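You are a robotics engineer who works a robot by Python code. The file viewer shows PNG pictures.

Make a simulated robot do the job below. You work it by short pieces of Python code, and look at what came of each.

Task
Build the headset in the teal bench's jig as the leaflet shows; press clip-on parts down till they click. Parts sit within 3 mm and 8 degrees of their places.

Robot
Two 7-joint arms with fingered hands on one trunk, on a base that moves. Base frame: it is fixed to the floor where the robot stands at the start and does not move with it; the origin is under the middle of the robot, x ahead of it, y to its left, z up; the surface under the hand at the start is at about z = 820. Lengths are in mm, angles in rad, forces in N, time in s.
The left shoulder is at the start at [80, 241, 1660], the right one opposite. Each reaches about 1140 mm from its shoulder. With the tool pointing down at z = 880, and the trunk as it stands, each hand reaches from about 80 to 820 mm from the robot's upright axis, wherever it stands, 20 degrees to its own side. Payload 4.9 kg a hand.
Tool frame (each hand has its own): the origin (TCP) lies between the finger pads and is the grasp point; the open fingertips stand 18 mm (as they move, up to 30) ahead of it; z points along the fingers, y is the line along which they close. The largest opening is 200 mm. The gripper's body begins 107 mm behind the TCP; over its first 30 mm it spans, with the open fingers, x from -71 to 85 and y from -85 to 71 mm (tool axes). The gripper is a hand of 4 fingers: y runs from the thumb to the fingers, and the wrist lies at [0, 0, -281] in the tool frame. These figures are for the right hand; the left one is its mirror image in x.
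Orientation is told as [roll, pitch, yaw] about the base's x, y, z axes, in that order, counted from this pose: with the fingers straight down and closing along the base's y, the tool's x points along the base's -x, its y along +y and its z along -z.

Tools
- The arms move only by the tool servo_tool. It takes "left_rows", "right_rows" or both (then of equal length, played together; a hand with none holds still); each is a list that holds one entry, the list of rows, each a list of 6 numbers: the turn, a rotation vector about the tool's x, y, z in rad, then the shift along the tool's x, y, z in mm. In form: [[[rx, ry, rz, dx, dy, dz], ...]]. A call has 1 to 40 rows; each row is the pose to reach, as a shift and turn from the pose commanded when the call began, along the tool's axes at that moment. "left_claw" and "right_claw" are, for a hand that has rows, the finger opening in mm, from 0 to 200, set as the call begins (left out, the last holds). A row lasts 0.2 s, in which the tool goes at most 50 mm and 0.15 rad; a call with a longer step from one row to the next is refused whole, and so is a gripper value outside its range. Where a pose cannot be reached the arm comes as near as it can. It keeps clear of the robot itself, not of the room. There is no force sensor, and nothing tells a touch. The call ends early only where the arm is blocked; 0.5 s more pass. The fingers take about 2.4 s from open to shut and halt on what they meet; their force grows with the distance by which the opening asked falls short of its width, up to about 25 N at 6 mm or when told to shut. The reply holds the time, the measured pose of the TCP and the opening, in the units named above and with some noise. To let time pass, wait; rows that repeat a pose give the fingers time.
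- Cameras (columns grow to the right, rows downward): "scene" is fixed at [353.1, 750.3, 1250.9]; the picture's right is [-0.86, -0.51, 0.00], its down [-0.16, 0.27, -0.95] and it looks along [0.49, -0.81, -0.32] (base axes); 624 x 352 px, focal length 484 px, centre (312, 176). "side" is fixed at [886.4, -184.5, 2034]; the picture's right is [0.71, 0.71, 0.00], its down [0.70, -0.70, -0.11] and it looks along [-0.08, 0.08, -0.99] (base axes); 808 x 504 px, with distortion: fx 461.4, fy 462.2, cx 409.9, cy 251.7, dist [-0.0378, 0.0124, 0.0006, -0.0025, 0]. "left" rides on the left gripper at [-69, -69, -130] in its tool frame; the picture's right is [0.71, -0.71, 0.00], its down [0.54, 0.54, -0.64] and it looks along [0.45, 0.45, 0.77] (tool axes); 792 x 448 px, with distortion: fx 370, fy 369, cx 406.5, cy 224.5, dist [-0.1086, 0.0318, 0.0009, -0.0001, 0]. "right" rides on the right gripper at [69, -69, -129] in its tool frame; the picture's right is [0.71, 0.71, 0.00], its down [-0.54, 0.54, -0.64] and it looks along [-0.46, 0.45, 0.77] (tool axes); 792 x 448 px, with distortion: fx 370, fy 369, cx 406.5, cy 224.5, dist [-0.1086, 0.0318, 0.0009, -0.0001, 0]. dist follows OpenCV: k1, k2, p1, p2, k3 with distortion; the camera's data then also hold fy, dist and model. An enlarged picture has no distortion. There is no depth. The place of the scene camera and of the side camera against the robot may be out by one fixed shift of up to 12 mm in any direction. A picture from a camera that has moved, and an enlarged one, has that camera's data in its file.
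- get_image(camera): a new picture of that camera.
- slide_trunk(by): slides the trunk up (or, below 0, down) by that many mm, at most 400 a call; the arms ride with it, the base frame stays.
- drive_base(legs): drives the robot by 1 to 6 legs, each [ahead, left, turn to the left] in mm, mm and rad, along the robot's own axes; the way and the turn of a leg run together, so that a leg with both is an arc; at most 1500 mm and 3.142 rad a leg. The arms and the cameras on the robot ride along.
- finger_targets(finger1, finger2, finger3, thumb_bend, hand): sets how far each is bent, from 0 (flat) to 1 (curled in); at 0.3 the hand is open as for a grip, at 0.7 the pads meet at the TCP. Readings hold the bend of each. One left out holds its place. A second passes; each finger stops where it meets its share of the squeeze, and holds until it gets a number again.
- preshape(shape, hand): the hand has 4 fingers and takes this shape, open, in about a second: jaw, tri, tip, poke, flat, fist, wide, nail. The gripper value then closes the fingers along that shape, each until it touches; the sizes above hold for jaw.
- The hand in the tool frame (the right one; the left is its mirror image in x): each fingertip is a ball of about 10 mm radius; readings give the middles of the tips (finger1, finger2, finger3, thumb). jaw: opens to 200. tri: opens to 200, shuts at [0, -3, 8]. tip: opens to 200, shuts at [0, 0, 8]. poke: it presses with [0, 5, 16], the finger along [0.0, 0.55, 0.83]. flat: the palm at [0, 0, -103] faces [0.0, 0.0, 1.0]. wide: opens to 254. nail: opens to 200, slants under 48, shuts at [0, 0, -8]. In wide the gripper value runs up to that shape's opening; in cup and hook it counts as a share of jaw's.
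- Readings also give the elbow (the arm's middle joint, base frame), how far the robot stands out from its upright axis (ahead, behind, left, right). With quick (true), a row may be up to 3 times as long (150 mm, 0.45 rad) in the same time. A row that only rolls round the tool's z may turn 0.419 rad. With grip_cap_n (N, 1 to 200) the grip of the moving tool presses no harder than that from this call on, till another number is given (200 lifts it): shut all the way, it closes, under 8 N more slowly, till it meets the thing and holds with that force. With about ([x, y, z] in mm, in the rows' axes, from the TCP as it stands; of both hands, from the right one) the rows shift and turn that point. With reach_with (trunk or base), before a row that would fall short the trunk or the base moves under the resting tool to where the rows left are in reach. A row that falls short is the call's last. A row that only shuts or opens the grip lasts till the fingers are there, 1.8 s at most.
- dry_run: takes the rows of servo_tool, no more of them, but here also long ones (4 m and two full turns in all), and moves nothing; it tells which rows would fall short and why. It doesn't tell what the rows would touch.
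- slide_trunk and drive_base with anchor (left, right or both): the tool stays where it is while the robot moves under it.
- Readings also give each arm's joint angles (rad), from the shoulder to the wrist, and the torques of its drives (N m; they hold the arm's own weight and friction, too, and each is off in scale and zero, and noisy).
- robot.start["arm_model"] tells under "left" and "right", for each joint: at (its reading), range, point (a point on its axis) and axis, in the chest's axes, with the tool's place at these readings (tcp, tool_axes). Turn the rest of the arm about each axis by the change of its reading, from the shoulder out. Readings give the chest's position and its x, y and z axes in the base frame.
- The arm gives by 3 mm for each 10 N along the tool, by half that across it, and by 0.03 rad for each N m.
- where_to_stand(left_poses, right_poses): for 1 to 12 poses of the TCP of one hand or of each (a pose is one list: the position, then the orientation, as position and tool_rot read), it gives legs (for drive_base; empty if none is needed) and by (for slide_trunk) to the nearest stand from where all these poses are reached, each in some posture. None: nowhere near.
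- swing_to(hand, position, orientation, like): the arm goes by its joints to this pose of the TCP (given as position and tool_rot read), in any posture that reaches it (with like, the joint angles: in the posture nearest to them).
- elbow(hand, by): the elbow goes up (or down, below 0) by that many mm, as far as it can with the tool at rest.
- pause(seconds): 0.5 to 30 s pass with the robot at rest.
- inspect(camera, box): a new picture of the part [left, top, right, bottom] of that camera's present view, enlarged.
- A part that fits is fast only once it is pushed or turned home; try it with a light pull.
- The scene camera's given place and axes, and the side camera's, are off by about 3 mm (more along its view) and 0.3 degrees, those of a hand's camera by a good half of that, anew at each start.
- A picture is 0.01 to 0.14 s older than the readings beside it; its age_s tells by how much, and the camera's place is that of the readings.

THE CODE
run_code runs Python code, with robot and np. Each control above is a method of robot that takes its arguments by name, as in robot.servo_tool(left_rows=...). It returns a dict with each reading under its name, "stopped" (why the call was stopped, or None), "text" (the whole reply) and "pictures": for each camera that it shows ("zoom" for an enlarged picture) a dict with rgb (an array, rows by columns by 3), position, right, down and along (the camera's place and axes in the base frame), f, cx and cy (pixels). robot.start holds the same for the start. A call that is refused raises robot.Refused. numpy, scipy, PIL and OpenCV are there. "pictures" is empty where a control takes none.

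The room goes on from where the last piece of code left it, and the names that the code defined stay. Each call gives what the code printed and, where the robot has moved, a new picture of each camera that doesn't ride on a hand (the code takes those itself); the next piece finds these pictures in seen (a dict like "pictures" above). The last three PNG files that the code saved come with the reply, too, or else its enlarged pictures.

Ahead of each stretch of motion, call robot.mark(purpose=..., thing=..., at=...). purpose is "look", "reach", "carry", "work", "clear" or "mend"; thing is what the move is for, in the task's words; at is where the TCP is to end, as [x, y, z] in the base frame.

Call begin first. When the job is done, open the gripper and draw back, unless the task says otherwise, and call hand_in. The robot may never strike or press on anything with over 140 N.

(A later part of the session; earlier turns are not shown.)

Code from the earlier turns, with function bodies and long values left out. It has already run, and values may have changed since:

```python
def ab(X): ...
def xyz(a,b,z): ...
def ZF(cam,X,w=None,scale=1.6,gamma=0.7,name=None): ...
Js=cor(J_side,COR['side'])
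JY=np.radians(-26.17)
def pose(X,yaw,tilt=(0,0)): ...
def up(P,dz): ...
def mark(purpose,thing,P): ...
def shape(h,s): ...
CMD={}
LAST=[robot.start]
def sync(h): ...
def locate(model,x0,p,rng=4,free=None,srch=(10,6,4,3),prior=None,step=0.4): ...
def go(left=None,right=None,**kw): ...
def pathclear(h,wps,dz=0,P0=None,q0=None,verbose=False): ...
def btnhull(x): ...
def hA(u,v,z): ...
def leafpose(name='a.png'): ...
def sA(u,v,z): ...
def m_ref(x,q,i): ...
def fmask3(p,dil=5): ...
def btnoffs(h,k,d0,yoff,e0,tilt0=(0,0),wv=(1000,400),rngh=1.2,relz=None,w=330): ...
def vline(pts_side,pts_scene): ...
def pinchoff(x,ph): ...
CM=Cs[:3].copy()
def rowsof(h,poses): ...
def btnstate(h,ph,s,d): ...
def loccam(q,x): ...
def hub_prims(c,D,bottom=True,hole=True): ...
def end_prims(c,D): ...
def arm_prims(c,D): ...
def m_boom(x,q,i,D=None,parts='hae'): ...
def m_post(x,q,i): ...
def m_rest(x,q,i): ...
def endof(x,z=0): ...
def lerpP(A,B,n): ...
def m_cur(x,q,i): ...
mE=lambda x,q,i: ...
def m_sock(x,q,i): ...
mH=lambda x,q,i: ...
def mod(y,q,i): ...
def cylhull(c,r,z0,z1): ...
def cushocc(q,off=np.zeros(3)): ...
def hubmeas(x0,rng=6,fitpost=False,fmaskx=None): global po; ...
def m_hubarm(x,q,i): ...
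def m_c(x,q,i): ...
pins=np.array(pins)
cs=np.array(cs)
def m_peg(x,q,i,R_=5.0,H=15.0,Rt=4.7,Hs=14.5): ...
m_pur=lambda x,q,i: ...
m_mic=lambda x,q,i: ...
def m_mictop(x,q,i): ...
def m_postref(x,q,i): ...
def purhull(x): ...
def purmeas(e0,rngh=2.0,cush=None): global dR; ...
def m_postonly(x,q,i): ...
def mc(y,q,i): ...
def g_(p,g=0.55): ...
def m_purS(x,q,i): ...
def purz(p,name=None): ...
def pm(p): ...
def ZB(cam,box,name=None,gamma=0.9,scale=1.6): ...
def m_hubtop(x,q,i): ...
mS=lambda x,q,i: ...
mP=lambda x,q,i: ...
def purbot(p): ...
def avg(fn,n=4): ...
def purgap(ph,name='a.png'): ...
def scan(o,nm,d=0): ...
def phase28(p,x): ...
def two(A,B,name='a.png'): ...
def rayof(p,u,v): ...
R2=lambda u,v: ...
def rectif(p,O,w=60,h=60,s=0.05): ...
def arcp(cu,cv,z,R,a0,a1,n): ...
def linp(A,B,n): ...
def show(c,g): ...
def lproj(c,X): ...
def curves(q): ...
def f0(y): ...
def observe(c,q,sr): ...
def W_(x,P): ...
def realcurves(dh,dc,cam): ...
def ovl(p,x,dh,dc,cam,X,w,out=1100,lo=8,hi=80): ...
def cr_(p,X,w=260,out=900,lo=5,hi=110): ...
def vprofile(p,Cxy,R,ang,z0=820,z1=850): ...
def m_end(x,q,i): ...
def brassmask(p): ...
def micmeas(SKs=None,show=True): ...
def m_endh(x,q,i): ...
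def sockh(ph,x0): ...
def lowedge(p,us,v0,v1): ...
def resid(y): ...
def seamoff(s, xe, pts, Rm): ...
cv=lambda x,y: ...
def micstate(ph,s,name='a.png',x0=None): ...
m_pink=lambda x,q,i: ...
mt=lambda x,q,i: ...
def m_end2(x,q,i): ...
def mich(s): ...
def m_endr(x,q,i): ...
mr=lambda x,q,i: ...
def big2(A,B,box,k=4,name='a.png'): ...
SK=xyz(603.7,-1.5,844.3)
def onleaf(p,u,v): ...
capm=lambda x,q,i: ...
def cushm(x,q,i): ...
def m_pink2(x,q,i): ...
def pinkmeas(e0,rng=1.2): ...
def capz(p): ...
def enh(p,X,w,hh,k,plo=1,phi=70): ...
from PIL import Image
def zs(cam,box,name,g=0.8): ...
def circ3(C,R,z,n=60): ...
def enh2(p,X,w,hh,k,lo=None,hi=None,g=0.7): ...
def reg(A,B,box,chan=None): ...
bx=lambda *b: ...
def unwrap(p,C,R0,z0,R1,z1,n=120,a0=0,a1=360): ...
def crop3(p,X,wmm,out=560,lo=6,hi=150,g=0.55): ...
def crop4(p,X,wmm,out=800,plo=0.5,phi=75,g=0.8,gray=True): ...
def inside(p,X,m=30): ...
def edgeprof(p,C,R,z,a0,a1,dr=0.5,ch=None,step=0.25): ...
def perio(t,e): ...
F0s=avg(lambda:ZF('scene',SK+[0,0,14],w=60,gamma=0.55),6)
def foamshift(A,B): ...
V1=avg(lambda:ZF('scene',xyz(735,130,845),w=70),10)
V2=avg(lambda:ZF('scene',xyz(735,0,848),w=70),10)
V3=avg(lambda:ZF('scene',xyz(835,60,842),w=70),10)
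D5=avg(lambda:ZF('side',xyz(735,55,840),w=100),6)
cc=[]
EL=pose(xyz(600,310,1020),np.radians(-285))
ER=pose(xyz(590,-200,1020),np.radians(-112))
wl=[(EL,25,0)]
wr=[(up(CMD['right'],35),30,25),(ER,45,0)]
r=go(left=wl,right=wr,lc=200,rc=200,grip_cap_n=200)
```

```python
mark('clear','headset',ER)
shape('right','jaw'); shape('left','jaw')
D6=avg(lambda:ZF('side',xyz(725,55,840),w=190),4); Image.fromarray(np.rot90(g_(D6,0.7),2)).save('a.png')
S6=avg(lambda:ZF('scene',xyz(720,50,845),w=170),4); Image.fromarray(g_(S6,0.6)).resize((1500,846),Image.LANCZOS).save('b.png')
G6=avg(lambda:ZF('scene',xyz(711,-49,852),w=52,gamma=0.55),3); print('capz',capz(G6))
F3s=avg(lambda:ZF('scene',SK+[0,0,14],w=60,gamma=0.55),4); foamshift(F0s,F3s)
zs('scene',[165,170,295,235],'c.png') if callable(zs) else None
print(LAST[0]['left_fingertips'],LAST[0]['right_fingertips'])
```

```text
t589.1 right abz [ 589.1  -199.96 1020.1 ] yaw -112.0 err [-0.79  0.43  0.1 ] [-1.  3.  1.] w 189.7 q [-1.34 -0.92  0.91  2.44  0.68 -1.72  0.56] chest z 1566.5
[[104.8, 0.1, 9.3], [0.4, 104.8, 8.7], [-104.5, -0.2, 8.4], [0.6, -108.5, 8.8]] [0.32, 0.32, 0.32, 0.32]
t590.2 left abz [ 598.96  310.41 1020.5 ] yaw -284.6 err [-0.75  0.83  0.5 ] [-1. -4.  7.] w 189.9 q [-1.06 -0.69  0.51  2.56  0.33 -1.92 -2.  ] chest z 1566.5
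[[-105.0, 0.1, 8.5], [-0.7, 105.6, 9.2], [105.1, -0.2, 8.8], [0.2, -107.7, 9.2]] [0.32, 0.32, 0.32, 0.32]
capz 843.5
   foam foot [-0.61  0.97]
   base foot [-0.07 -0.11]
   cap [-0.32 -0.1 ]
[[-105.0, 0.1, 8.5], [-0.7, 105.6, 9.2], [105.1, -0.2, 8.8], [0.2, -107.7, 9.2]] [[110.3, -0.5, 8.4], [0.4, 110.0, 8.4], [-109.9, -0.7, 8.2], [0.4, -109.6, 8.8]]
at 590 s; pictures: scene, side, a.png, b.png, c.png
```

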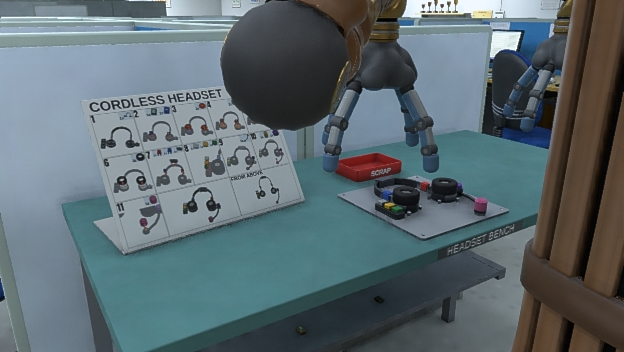

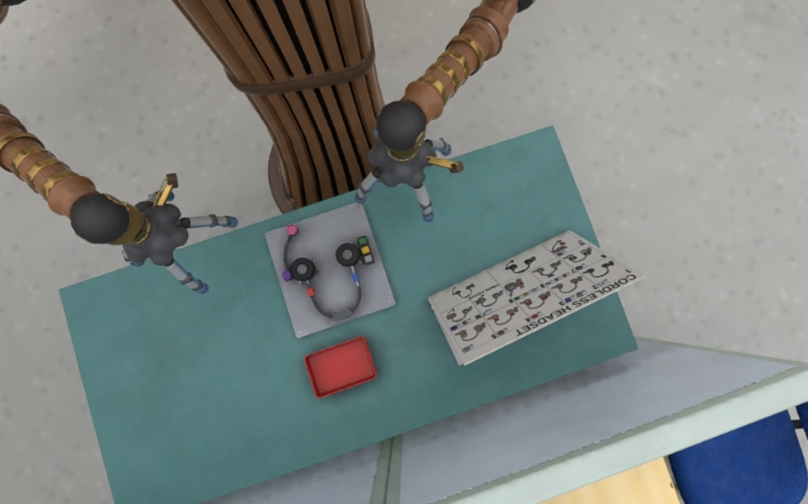

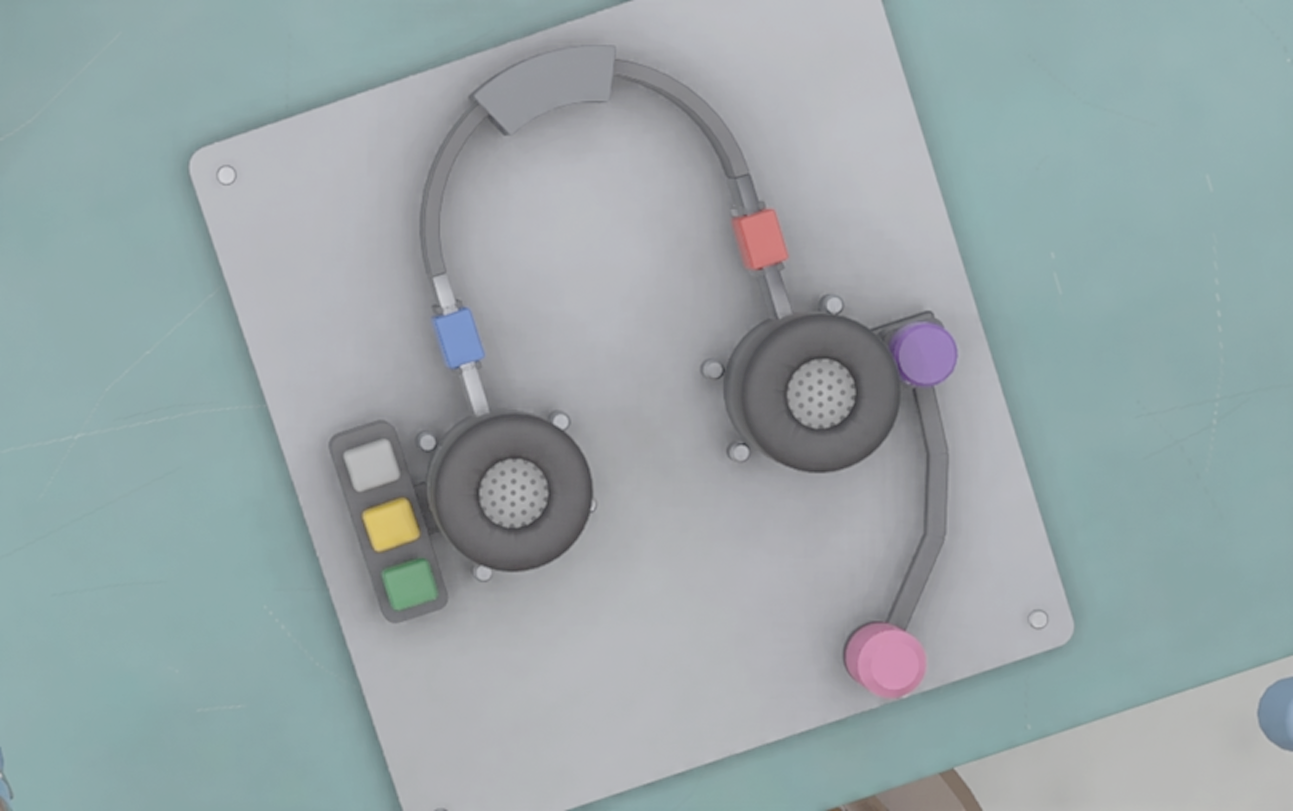

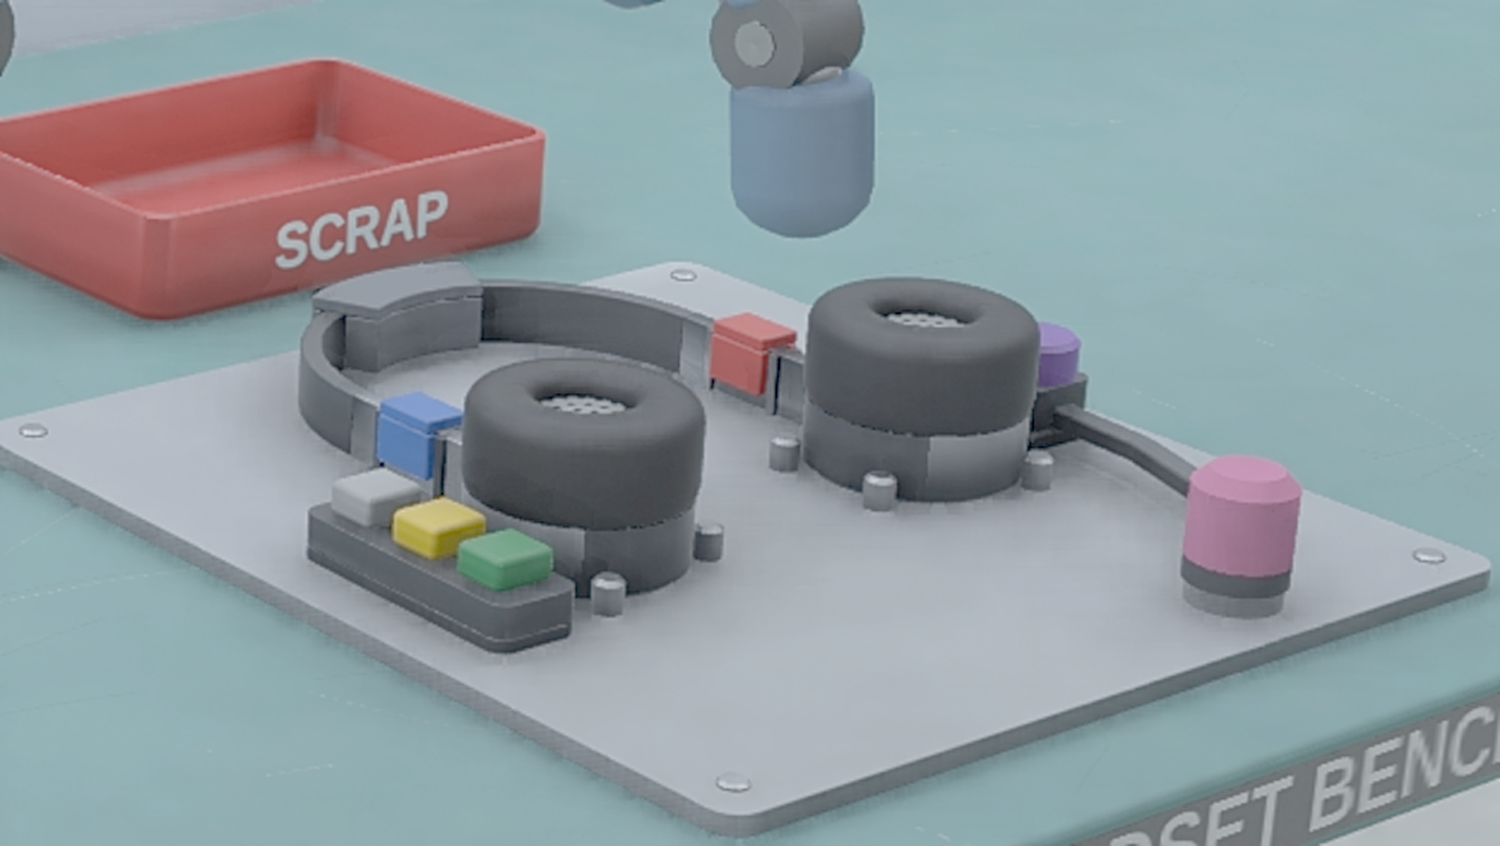

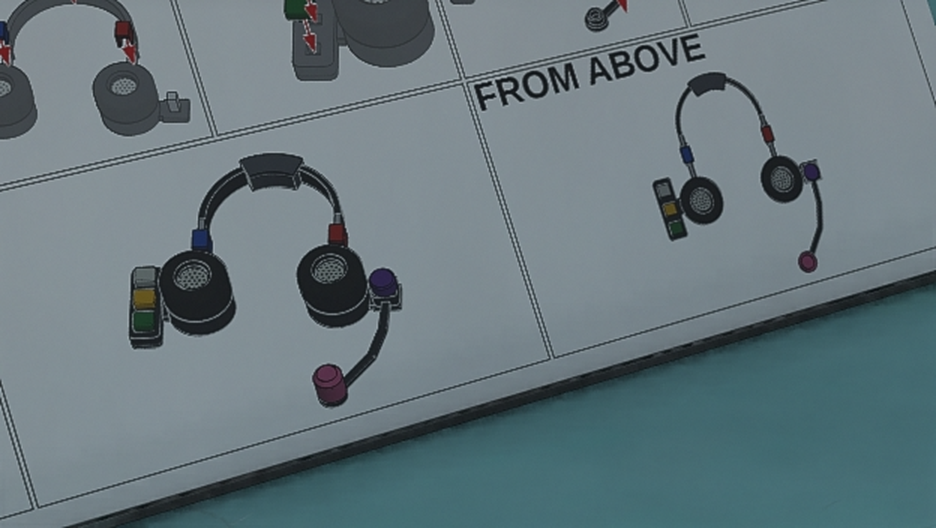

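Request:
hand_in()

```text
Handed in.
```

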